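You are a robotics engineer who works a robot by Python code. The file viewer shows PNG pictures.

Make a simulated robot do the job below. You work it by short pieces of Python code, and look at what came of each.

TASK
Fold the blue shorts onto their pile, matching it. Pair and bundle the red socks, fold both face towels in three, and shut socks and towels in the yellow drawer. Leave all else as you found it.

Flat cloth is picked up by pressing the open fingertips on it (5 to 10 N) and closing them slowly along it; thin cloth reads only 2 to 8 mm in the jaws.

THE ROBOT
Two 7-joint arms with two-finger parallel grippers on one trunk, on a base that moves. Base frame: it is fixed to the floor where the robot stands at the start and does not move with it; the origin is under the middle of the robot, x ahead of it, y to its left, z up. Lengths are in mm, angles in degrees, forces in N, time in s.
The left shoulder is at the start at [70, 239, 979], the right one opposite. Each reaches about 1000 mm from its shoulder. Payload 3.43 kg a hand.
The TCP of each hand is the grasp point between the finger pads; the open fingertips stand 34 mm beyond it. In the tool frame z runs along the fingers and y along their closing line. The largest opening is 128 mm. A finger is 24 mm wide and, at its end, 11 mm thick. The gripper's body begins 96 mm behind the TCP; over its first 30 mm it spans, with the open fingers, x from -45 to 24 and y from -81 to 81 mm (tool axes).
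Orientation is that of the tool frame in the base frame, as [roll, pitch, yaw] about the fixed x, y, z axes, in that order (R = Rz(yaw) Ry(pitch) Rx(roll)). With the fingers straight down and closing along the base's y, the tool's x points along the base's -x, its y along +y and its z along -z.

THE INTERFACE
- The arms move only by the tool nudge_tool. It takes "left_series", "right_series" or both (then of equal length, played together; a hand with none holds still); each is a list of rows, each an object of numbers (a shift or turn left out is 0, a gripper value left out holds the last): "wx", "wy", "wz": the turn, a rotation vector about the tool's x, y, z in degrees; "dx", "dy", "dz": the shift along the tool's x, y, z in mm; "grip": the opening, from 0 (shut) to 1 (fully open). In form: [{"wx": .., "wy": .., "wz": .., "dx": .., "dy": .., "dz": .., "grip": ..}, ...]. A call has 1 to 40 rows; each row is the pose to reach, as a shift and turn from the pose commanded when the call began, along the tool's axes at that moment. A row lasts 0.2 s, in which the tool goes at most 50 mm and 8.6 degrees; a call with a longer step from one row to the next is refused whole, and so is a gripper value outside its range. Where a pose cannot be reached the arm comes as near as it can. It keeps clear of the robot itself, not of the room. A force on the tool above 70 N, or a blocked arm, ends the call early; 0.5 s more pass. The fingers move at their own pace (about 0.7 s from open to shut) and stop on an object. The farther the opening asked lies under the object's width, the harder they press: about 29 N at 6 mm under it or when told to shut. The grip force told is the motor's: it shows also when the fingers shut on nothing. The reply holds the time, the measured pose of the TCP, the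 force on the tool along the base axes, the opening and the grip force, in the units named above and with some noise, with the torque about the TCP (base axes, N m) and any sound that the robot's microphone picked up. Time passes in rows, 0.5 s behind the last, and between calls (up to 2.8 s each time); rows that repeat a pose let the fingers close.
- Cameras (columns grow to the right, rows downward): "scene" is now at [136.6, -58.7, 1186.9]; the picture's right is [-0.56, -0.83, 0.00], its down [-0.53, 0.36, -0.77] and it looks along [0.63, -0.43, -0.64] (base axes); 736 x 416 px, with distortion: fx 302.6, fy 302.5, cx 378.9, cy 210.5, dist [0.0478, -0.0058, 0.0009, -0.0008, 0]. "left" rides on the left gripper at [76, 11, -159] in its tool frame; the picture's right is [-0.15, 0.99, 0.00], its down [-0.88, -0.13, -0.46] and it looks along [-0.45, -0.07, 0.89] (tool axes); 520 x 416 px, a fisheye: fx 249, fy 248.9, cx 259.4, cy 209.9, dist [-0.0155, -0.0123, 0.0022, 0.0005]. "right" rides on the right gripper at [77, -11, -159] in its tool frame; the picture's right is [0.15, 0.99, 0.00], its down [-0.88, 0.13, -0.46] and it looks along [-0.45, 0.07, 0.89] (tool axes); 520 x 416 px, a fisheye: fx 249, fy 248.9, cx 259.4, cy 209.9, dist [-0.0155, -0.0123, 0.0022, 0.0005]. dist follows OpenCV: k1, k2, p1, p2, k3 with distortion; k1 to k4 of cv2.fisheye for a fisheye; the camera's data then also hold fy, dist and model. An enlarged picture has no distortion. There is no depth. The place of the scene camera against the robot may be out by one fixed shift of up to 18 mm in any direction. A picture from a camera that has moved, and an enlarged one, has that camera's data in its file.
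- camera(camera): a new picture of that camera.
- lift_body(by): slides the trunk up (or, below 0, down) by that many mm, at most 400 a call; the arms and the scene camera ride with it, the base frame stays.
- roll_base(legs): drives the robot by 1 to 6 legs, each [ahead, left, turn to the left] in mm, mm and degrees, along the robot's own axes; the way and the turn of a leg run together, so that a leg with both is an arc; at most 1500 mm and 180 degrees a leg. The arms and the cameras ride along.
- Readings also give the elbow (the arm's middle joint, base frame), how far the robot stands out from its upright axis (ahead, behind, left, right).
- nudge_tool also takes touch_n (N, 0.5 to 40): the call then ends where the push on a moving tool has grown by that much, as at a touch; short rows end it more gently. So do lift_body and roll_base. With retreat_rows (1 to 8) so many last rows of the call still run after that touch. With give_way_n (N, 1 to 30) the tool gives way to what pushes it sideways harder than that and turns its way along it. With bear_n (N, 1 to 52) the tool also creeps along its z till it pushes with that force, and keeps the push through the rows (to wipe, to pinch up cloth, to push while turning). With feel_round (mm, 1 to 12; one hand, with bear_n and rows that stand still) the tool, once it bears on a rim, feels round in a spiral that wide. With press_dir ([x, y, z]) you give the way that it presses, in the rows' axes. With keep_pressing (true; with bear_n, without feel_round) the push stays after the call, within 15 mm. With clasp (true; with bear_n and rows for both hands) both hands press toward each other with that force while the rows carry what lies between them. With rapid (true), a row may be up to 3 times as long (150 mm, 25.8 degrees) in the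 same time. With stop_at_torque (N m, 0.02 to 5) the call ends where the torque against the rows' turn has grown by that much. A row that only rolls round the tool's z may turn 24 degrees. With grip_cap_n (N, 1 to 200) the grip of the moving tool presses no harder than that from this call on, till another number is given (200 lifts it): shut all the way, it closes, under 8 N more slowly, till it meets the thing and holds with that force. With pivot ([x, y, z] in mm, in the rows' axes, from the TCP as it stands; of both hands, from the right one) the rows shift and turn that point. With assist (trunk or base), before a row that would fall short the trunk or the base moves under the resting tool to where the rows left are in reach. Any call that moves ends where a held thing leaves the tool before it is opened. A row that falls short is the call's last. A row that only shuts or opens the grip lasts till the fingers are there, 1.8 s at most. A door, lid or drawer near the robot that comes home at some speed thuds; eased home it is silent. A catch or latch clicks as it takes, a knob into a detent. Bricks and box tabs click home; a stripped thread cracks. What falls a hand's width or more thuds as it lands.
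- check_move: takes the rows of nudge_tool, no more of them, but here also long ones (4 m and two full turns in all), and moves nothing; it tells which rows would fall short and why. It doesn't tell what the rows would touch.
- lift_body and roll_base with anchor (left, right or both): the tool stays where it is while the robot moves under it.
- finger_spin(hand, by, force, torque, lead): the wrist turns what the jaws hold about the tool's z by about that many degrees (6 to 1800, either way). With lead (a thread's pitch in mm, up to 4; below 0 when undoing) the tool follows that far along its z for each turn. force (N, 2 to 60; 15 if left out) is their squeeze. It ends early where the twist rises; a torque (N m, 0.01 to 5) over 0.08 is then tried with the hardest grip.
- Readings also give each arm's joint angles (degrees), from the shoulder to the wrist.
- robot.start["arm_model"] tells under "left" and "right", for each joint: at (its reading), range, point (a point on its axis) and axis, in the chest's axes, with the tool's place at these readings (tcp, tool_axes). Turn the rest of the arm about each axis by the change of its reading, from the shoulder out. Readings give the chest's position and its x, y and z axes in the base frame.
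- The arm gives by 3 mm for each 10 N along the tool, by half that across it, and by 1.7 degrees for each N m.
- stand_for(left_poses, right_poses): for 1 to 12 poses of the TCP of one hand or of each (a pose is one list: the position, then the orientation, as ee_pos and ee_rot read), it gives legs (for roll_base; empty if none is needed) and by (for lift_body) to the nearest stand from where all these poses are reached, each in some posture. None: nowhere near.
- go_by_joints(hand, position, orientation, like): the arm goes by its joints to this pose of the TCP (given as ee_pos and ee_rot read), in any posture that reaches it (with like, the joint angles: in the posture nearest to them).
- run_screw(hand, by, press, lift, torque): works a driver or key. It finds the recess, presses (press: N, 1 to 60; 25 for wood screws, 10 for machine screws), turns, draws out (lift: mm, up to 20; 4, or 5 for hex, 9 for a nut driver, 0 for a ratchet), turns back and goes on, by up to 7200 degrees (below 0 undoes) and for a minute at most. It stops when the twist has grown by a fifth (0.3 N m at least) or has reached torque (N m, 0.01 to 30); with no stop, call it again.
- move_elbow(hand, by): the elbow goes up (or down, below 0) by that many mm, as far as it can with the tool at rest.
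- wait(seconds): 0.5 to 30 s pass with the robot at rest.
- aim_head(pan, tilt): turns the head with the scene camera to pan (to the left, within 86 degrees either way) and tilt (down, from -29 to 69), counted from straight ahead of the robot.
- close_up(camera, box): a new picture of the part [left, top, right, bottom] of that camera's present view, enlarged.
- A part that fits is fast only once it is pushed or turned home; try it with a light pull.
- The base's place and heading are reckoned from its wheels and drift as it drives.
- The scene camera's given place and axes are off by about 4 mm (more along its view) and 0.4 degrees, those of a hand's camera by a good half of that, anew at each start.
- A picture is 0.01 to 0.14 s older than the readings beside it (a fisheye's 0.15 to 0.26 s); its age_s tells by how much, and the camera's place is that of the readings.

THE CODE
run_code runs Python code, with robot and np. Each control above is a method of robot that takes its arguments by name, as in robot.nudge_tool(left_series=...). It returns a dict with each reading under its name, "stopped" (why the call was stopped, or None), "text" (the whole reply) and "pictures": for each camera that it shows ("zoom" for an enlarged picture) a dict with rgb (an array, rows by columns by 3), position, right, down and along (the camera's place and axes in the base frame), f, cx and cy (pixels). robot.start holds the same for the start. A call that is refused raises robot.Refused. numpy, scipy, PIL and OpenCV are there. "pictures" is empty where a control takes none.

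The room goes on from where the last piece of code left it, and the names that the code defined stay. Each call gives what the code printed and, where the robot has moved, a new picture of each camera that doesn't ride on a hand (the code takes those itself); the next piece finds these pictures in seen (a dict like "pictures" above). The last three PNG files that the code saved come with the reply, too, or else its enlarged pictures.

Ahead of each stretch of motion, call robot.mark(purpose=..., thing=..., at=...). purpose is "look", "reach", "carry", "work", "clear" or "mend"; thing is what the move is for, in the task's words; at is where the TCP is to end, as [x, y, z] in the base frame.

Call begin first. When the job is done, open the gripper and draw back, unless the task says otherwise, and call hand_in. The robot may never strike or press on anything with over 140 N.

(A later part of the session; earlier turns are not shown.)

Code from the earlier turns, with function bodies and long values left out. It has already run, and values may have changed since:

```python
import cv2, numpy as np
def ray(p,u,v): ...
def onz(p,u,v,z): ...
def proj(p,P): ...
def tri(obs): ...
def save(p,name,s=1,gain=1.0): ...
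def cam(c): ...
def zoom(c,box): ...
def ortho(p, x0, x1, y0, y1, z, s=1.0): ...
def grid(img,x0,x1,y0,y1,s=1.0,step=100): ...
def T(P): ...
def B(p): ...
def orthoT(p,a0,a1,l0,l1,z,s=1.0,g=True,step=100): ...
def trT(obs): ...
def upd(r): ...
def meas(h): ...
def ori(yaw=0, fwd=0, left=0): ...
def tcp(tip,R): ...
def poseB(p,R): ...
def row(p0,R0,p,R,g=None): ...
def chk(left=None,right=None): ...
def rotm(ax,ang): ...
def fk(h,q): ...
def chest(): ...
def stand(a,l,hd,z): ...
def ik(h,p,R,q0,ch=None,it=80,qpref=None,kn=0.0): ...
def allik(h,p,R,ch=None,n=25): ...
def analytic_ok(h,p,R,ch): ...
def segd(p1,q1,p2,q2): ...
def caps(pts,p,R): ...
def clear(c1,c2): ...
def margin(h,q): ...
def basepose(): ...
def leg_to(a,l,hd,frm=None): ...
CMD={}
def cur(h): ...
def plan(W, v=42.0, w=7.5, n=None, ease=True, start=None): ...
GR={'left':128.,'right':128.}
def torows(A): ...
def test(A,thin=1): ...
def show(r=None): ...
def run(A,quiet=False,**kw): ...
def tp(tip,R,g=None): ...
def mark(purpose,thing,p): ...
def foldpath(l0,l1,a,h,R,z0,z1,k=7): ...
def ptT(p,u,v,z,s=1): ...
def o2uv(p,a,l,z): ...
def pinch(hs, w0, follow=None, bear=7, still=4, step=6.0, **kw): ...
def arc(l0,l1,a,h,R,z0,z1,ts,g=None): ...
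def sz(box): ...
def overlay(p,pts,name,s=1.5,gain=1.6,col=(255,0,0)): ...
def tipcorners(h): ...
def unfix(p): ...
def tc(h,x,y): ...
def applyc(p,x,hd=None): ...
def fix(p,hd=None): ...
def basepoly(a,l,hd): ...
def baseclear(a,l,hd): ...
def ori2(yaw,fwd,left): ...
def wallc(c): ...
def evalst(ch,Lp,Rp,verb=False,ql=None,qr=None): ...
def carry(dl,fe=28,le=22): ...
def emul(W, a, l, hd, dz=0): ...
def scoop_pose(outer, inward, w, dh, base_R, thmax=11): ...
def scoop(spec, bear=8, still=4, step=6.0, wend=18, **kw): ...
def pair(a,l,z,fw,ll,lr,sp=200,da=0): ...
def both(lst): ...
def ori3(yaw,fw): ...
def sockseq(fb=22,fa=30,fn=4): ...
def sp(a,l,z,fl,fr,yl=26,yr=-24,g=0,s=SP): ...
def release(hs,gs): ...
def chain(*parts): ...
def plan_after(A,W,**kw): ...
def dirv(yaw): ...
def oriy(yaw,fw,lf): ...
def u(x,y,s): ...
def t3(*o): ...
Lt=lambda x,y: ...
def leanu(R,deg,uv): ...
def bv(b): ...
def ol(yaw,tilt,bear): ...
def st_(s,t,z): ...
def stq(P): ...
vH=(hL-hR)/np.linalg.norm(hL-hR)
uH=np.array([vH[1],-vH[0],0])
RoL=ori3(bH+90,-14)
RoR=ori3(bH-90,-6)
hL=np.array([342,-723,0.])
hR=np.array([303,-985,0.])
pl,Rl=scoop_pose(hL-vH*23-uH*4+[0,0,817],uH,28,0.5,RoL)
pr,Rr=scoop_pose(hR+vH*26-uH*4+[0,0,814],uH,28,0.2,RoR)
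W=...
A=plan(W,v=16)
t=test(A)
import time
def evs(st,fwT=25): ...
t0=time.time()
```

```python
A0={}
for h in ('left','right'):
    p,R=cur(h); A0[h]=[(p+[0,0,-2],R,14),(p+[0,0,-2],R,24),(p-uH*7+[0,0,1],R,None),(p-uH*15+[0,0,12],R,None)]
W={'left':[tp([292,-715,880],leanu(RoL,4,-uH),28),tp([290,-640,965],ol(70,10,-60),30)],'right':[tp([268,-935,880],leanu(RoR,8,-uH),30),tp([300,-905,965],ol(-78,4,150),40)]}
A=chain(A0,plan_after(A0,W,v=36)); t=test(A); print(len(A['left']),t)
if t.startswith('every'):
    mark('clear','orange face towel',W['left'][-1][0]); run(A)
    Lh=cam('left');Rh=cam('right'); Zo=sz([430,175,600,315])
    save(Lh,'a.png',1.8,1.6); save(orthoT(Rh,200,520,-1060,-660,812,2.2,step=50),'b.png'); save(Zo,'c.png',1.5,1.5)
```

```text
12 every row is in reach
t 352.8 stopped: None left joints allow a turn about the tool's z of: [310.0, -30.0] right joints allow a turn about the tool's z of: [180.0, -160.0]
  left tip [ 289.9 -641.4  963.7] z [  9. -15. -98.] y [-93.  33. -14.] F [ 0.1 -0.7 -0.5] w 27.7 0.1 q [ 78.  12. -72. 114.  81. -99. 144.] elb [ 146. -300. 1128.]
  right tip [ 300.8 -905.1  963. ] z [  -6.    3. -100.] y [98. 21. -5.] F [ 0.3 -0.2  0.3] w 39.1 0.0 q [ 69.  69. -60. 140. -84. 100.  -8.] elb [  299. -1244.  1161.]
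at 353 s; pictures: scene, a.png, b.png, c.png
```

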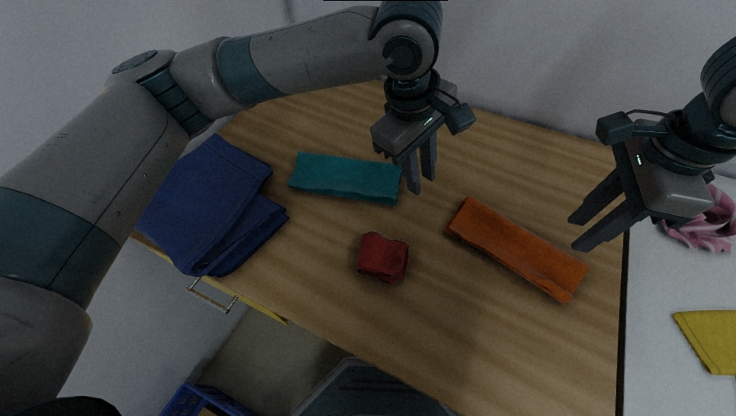

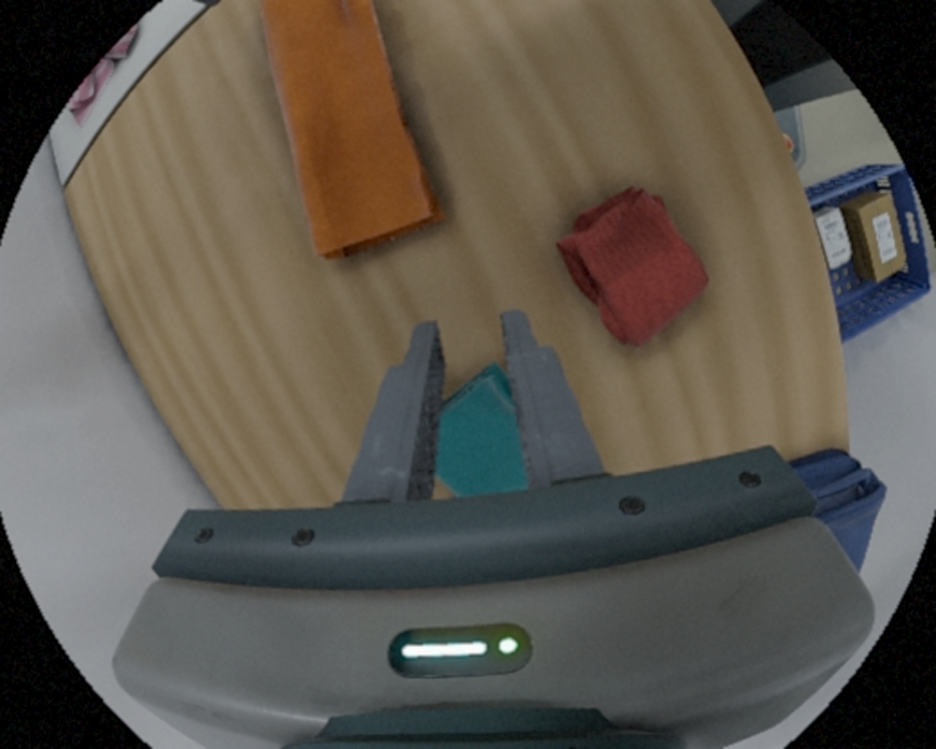

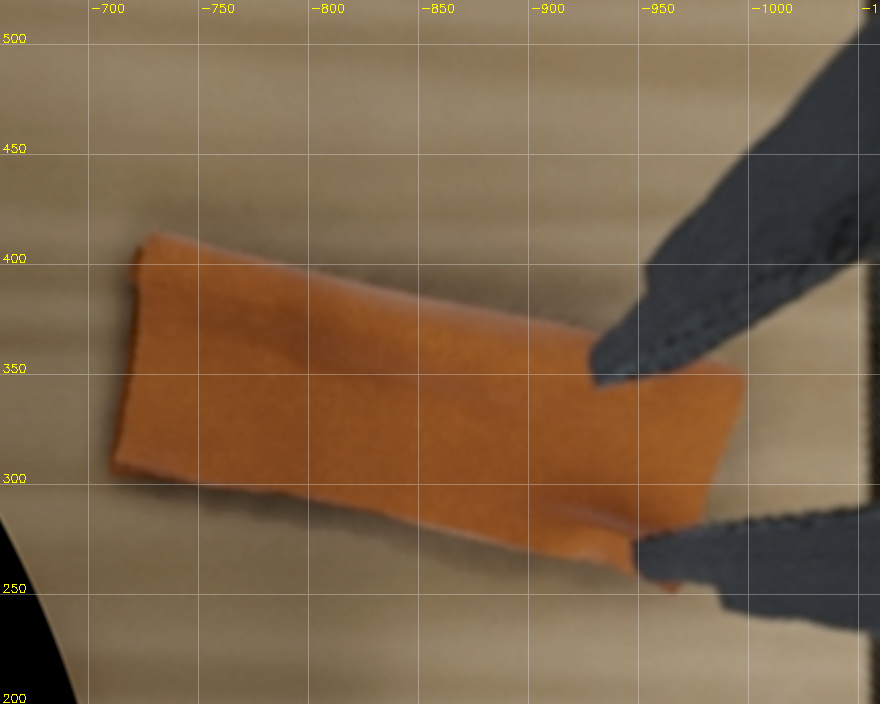

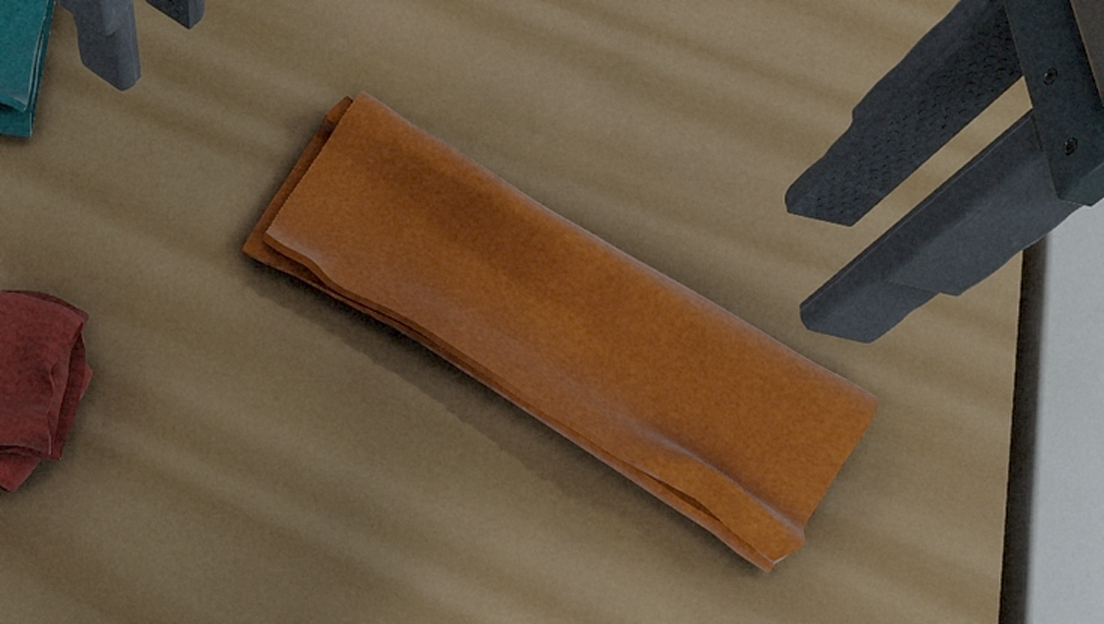

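```python
Zs=sz([110,110,330,330]); save(Zs,'a.png',2,1.8); Zt=sz([275,130,415,220]); save(Zt,'b.png',1.5,1.7); save(orthoT(Zs,-80,420,-480,0,830,1.8,step=50),'c.png')
S1=(-250,-788,53)
def hp(a,ln=35): 
    R=leanu(ori(90),ln,bv(0)); return (np.array([a,-277,706.])-16*R[:,2],R,28)
Lp=[hp(-33),hp(-130),hp(-230,30),hp(-330,22),hp(-380,18)]
Rp=[tp([230,-680,965],ori(-40))]*5
print(np.array(evalst(stand(*S1,1210),Lp,Rp,True)))
```

```text
[ 28.  43. -56. 112.  45. -57.  93.] 0 [ 67.  67. -57. 142. -86. 104. -14.] 5 339 205 [-515. -288.  926.] [ 397. -962. 1152.]
[ 18.  55. -51. 119.  48. -50.  89.] 0 [ 67.  67. -57. 142. -86. 104. -14.] 5 339 205 [-608. -305.  963.] [ 397. -962. 1152.]
[ 11.  67. -50. 124.  51. -45.  88.] 0 [ 67.  67. -57. 142. -86. 104. -14.] 5 339 205 [-675. -311. 1030.] [ 397. -962. 1152.]
[  9.  80. -54. 126.  53. -41.  88.] 0 [ 67.  67. -57. 142. -86. 104. -14.] 5 339 205 [-714. -311. 1111.] [ 397. -962. 1152.]
[  9.  85. -58. 126.  53. -38.  87.] 0 [ 67.  67. -57. 142. -86. 104. -14.] 5 339 205 [-725. -312. 1150.] [ 397. -962. 1152.]
[  5.  338.9   2.  204.9]
at 353 s; pictures: a.png, b.png, c.png
```

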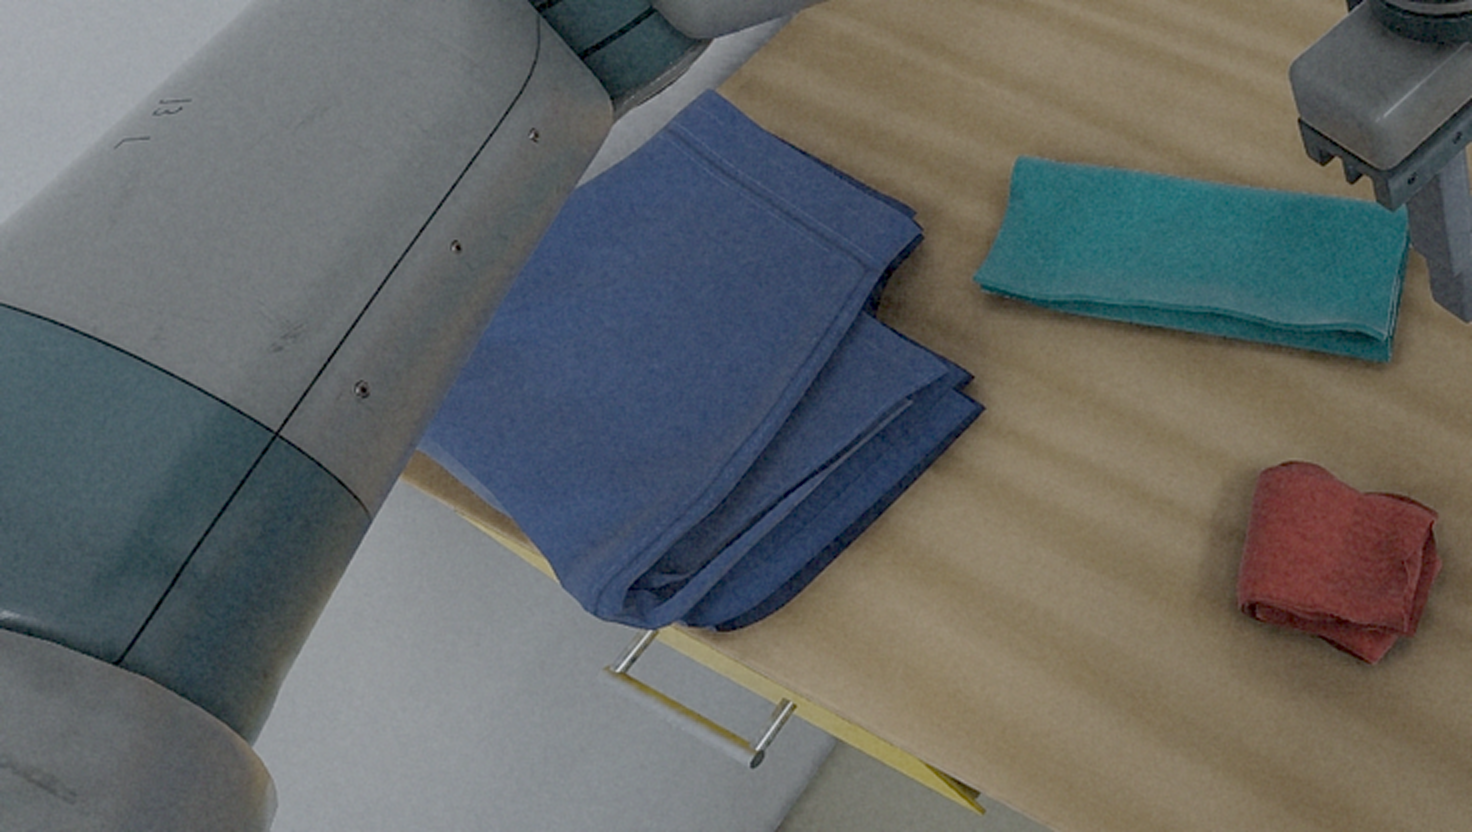

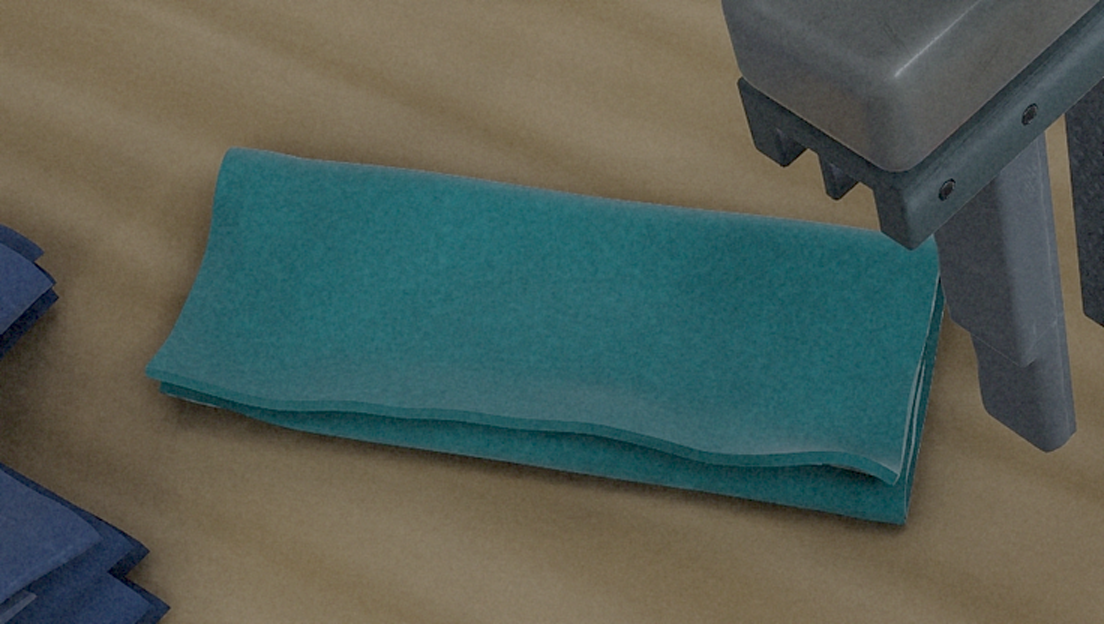

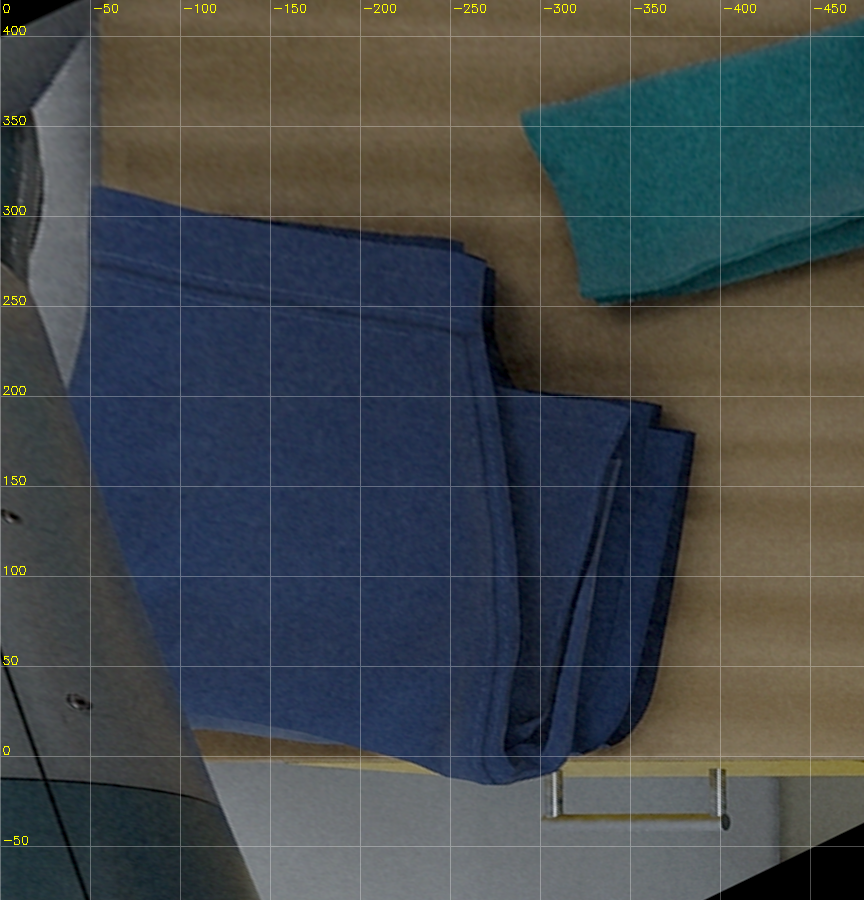

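```python
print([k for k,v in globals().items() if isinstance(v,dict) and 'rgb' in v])
p0=robot.start['pictures']['scene']
a=orthoT(p0,-80,420,-480,0,808,1.8,step=50); b=orthoT(Zs,-80,420,-480,0,808,1.8,step=50)
save(np.hstack([a,b]),'a.png'); save(p0,'b.png',2,1.5)
```

```text
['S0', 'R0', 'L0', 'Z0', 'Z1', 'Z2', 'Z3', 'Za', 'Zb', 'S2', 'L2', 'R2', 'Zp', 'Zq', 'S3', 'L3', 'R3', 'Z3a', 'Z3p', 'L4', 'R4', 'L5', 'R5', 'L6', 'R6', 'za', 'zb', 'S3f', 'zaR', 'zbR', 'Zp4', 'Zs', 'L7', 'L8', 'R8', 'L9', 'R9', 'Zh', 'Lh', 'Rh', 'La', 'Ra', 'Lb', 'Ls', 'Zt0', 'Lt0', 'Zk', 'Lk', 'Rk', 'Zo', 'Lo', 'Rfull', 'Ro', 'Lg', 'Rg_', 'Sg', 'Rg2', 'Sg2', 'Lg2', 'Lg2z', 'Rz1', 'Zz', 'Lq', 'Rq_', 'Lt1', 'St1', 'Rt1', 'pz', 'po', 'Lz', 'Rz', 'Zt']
at 353 s; pictures: a.png, b.png
```

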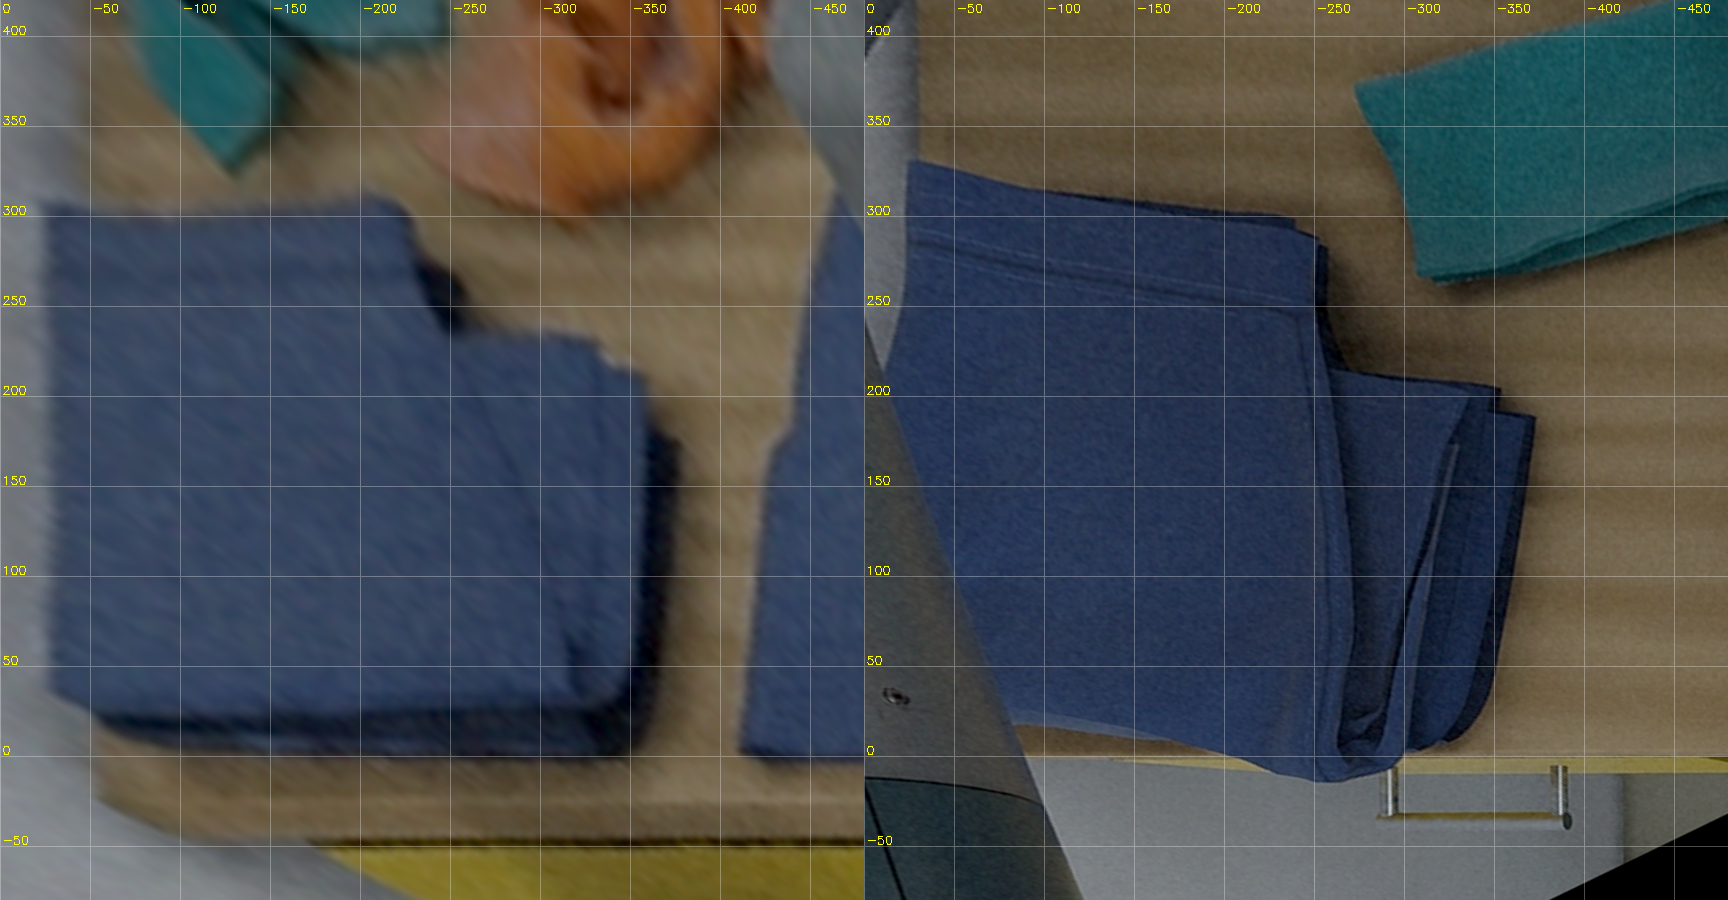

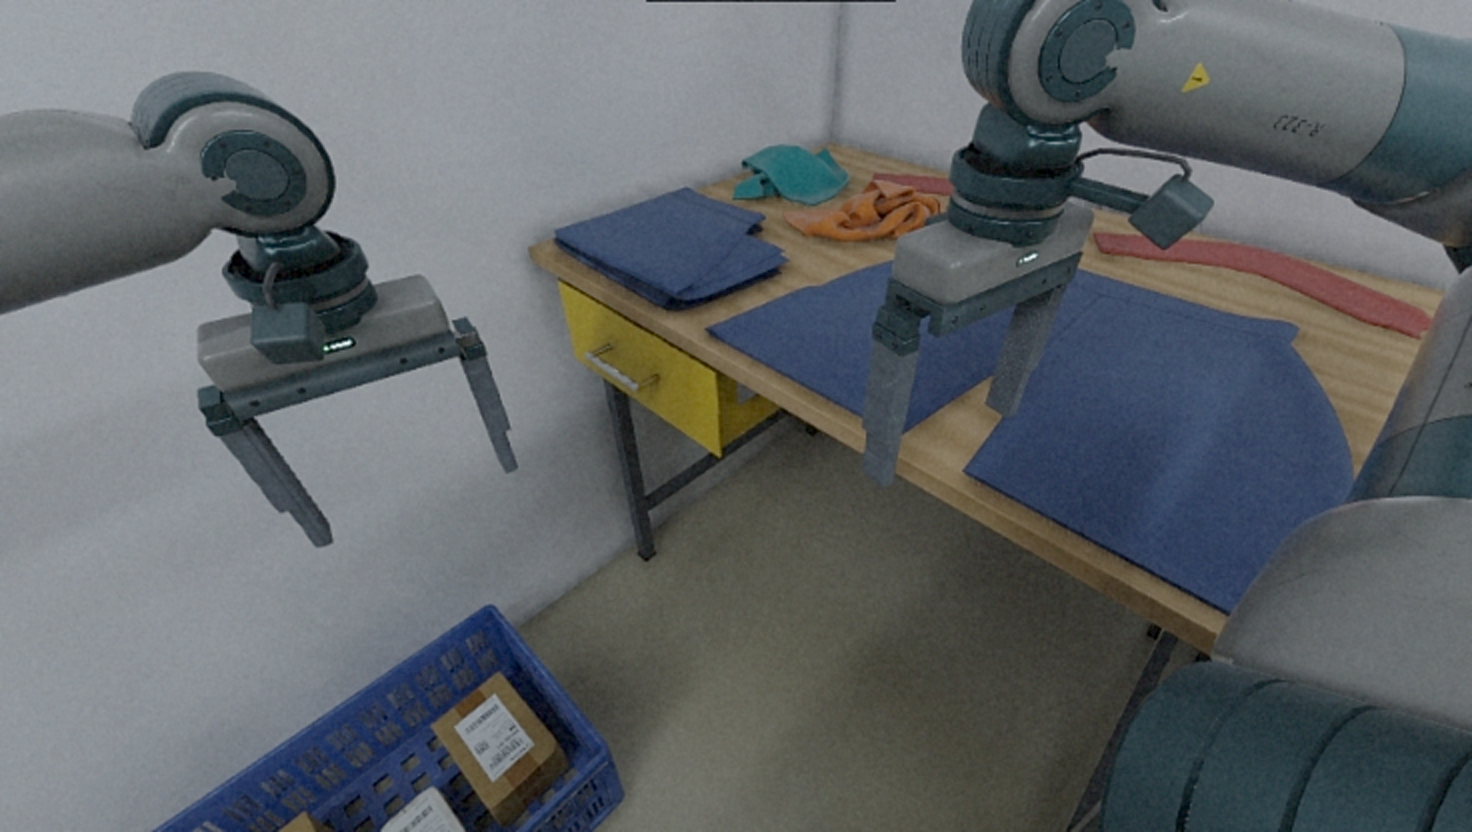

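```python
b0=basepose(); leg=leg_to(*S1); print(b0,leg)
def arc(b,leg,f):
    th=np.radians(leg[2])*f; d=np.array(leg[:2])*f
    V=np.array([[np.sin(th),-(1-np.cos(th))],[1-np.cos(th),np.sin(th)]])/th if abs(th)>1e-6 else np.eye(2)
    h=np.radians(b[2]); q=np.array([[np.cos(h),-np.sin(h)],[np.sin(h),np.cos(h)]])@(V@d)
    return b[0]+q[0],b[1]+q[1],b[2]+np.degrees(th)
for f in np.linspace(0,1,9): s=arc(b0,leg,f); print(np.round(s),baseclear(*s))
Rp_=leanu(ori(90),35,bv(0))
W={'left':[tp([60,-400,950],ol(92,20,0),0),tp([-50,-285,830],Rp_,0),tp([27,-285,811],Rp_,0),hp(-33,38)]}
print(np.array(evalst(stand(*S1,1210),W['left'],[tp([260,-680,965],ori(-40))]*4,True)))
```

```text
[-178.  -768.4   23.7] [-69.34904891824158, 29.591784828158186, 29.299999999999997]
[-178. -768.   24.] (36, 17)
[-187. -769.   27.] (28, 21)
[-197. -770.   31.] (19, 32)
[-206. -771.   35.] (17, 42)
[-215. -774.   38.] (24, 51)
[-224. -776.   42.] (33, 59)
[-233. -780.   46.] (43, 67)
[-242. -784.   49.] (47, 74)
[-250. -788.   53.] (49, 80)
[ 77.  24. -76. 126.  71. -89. 137.] 0 [ 64.  69. -55. 138. -87. 104. -20.] 0 202 103 [-282. -185. 1128.] [ 393. -980. 1153.]
[ 40.  51. -56. 129.  54. -67. 104.] 0 [ 64.  69. -55. 138. -87. 104. -20.] 0 339 157 [-536. -239. 1001.] [ 393. -980. 1153.]
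[ 42.  40. -58. 120.  51. -70. 103.] 0 [ 64.  69. -55. 138. -87. 104. -20.] 0 339 158 [-457. -240.  967.] [ 393. -980. 1153.]
[ 25.  43. -53. 112.  45. -54.  90.] 0 [ 64.  69. -55. 138. -87. 104. -20.] 0 339 205 [-525. -299.  919.] [ 393. -980. 1153.]
[  0.  201.7   5.6 103.4]
at 353 s; pictures: none, as the robot has not moved
```

```python
S1=(-258,-797,53); leg=leg_to(*S1); print([baseclear(*arc(b0,leg,f)) for f in np.linspace(0,1,9)])
mark('reach','yellow drawer',[-45,-277,720])
r=upd(robot.roll_base(legs=[leg])); CMD.clear(); show(); print(basepose())
Sx=fix(cam('scene')); save(Sx,'a.png',2,1.5); Lh=cam('left'); save(Lh,'b.png',1.8,1.6)
```

```text
[(36, 17), (28, 21), (19, 32), (20, 41), (28, 51), (38, 59), (49, 67), (54, 74), (57, 81)]
t 354.5 stopped: None
  left tip [  84.8 -457.4  963.8] z [ 15.  -9. -98.] y [-98. -17. -14.] F [-0.5  0.3 -0.1] w 27.7 0.0 q [ 78.  12. -72. 113.  81. -99. 144.] elb [-208. -232. 1128.]
  right tip [ 223.7 -681.9  963.1] z [  -7.   -0. -100.] y [75. 66. -5.] F [ 0.4 -0.8  0.1] w 39.1 0.1 q [ 69.  69. -60. 140. -84. 100.  -8.] elb [ 389. -978. 1161.]
[-261.2 -798.9   53.5]
at 354 s; pictures: scene, a.png, b.png
```

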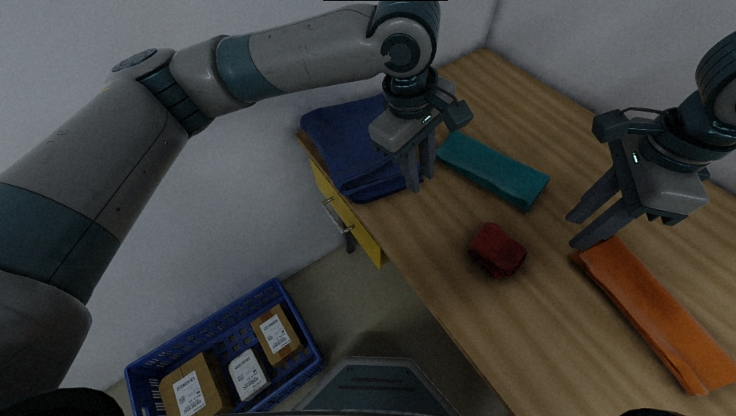

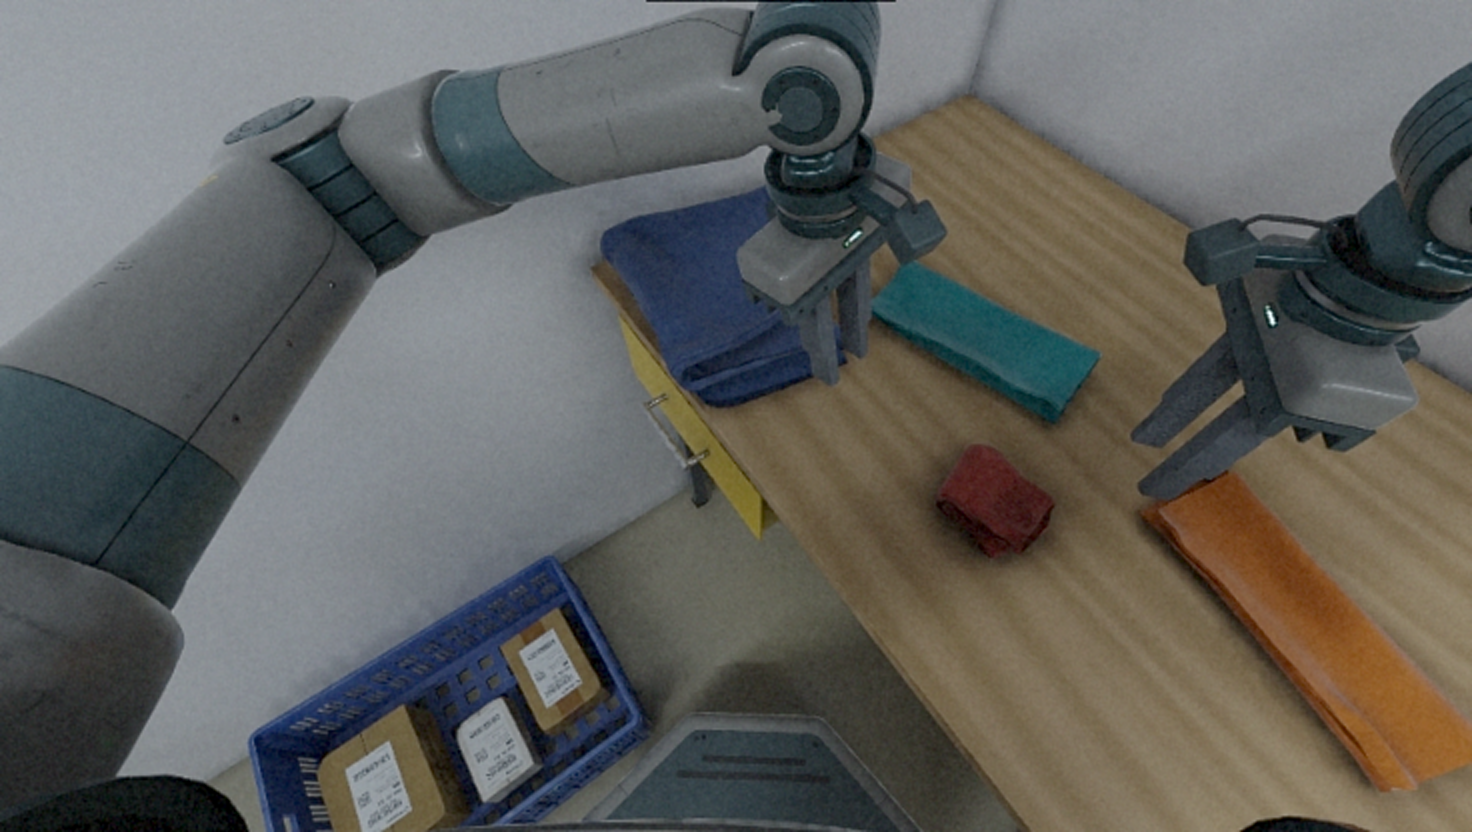

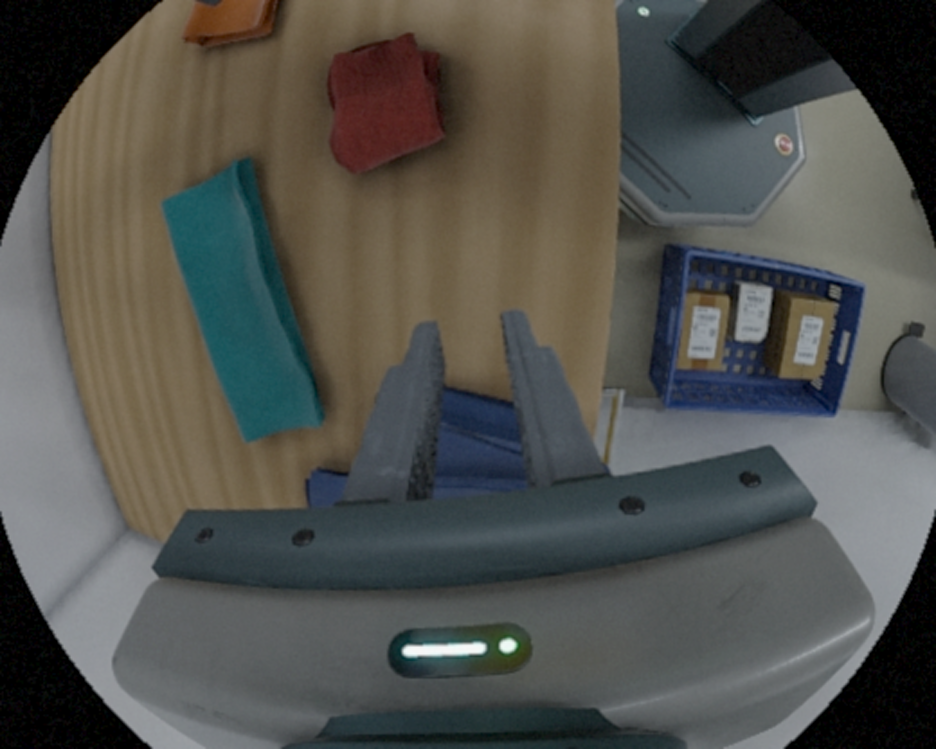

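```python
Zd=sz([290,140,420,280]); save(Zd,'a.png',2,1.7)
Lz=zoom('left',[290,170,400,280]); save(Lz,'b.png',1.8,1.5)
save(orthoT(Sx,-100,480,-1040,-200,801,1.3,step=50),'c.png')
print([ptT(Lh,x,y,801,1.8) for x,y in [(619,100),(615,250),(603,380)]])
```

```text
[array([  -5.5, -614.1,  801. ]), array([  -8. , -489.4,  801. ]), array([ -10.8, -377.7,  801. ])]
at 354 s; pictures: a.png, b.png, c.png
```

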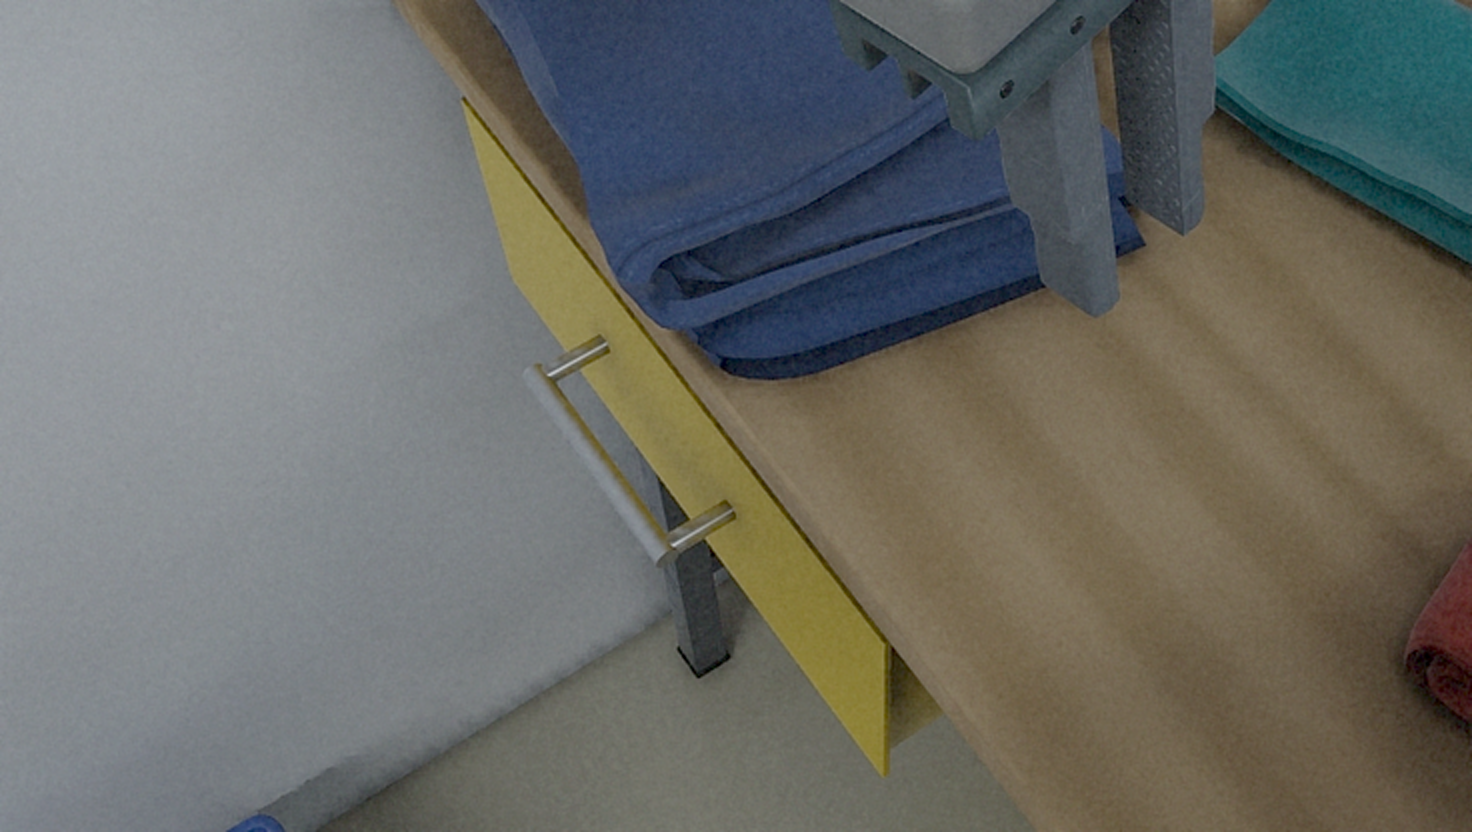

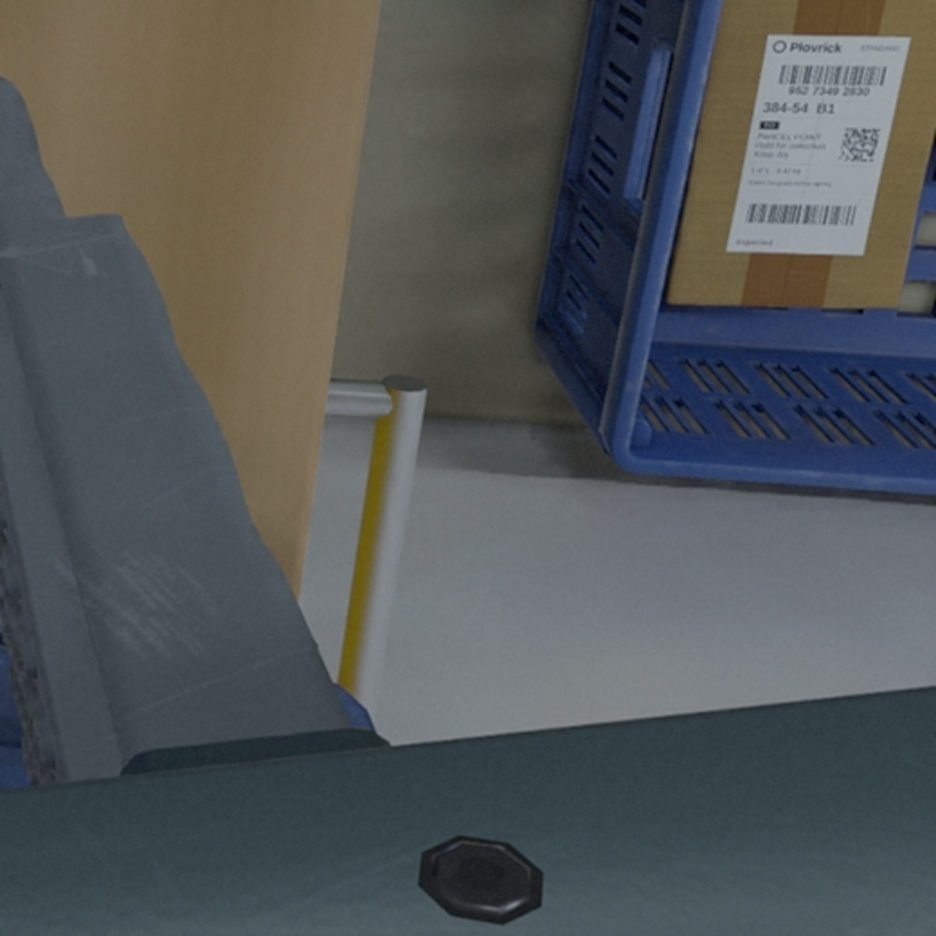

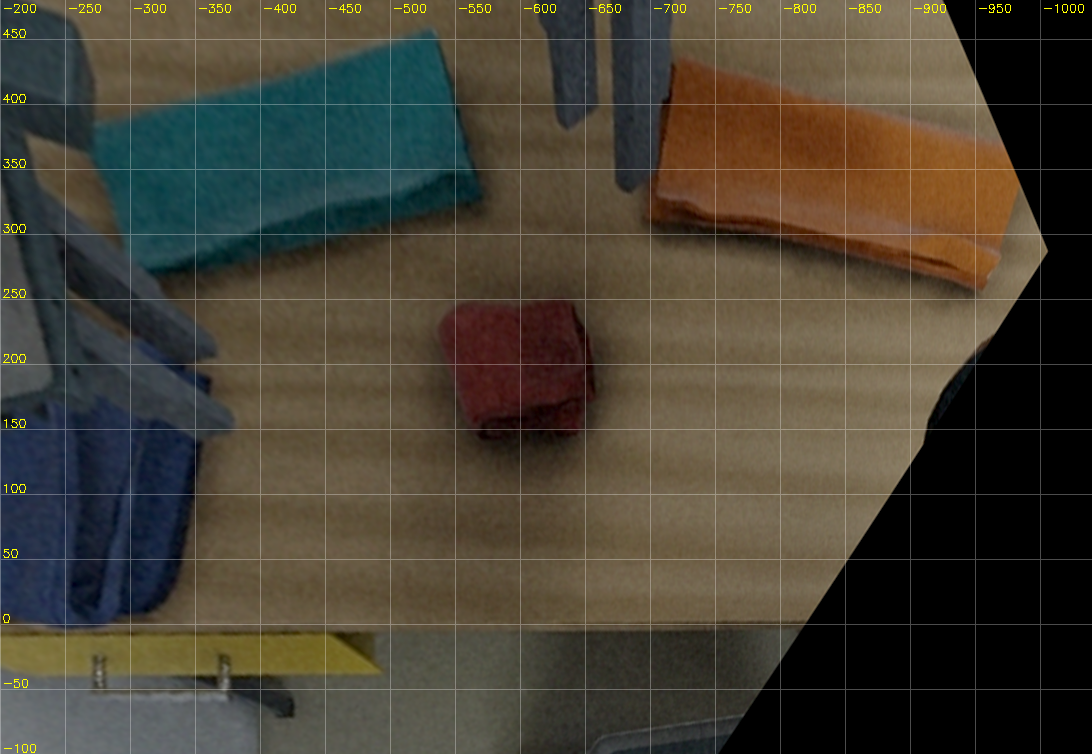

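```python
hR_,e=t3((Zd,668,556,2),(Lz,405,383,1.8)); print(hR_,e)
z=hR_[2]; print('left end',ptT(Zd,533,372,z,2),'right',ptT(Zd,668,556,z,2),'post foot',ptT(Zd,731,510,z,2),ptT(Zd,604,345,z,2),'bar L cam',ptT(Lz,365,680,z,1.8))
Lq=cam('left'); Rq_=cam('right'); save(Rq_,'a.png',1.8,1.6)
print('pile corner',ptT(Zd,660,322,845,2),ptT(Zd,622,283,850,2),ptT(Zd,722,367,805,2),'L',ptT(Lz,365,712,845,1.8))
```

```text
[ -41.9 -345.4  739.7] [0.7, 0.7]
left end [ -43.3 -229.7  739.7] right [ -42.  -344.6  739.7] post foot [  -8.6 -340.8  739.7] [  -9.8 -235.   739.7] bar L cam [ -45.  -258.9  739.7]
pile corner [ -13.  -311.5  845. ] [ -16.9 -290.6  850. ] [   7.6 -317.4  805. ] L [ -21.1 -315.9  845. ]
at 354 s; pictures: a.png
```

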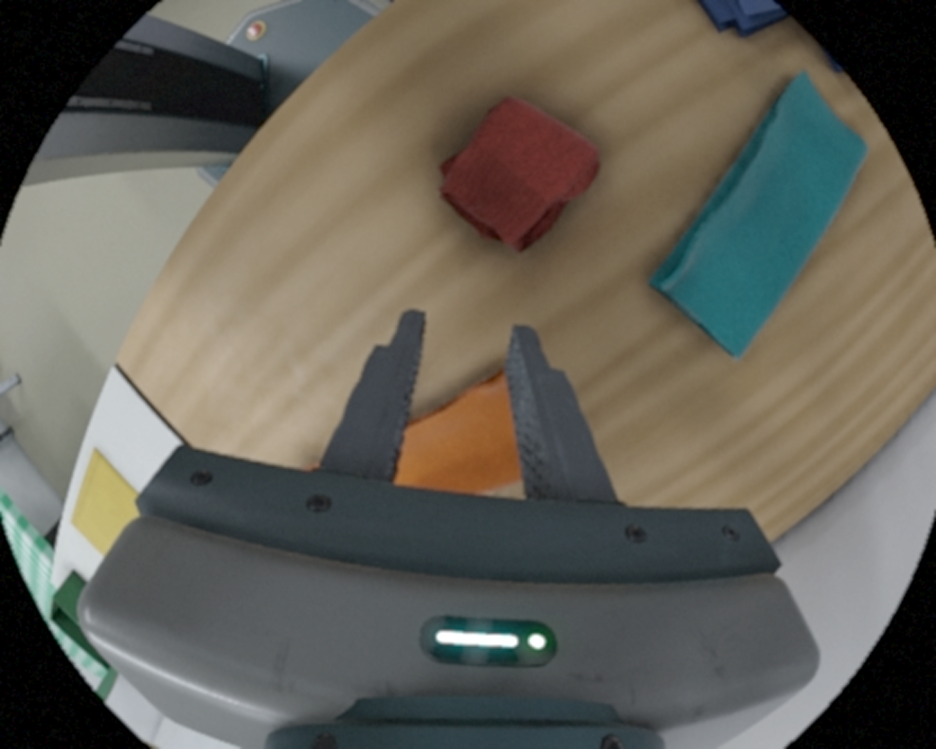

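```python
Rp_=leanu(ori(91),35,bv(1))
W={'left':[tp([0,-385,945],ol(96,20,-10),10),tp([-55,-315,885],ol(92,31,0),0),tp([-58,-288,816],Rp_,0)]}
A=plan(W,v=38); t=test(A); print(len(A['left']),t)
if t.startswith('every'):
    mark('mend','pile of shorts',tcp([20,-288,811],Rp_)); run(A)
    Lh2=cam('left'); save(Lh2,'a.png',2,1.6); Zd=sz([270,120,420,280]); save(Zd,'b.png',2,1.7)
```

```text
10 every row is in reach
t 357.7 stopped: None left joints allow a turn about the tool's z of: [340.0, -120.0]
  left tip [ -57.3 -288.7  815.9] z [ 57.   1. -82.] y [-82.  -1. -57.] F [-0.  -0.5  0.2] w 0.0 22.9 q [ 49.  54. -70. 128.  52. -59. 109.] elb [-547. -231. 1037.]
  right tip [ 223.7 -681.8  963.1] z [  -7.   -0. -100.] y [75. 66. -5.] F [ 0.3 -0.9 -0.4] w 39.1 0.0 q [ 69.  69. -60. 140. -84. 100.  -8.] elb [ 389. -979. 1161.]
at 358 s; pictures: scene, a.png, b.png
```

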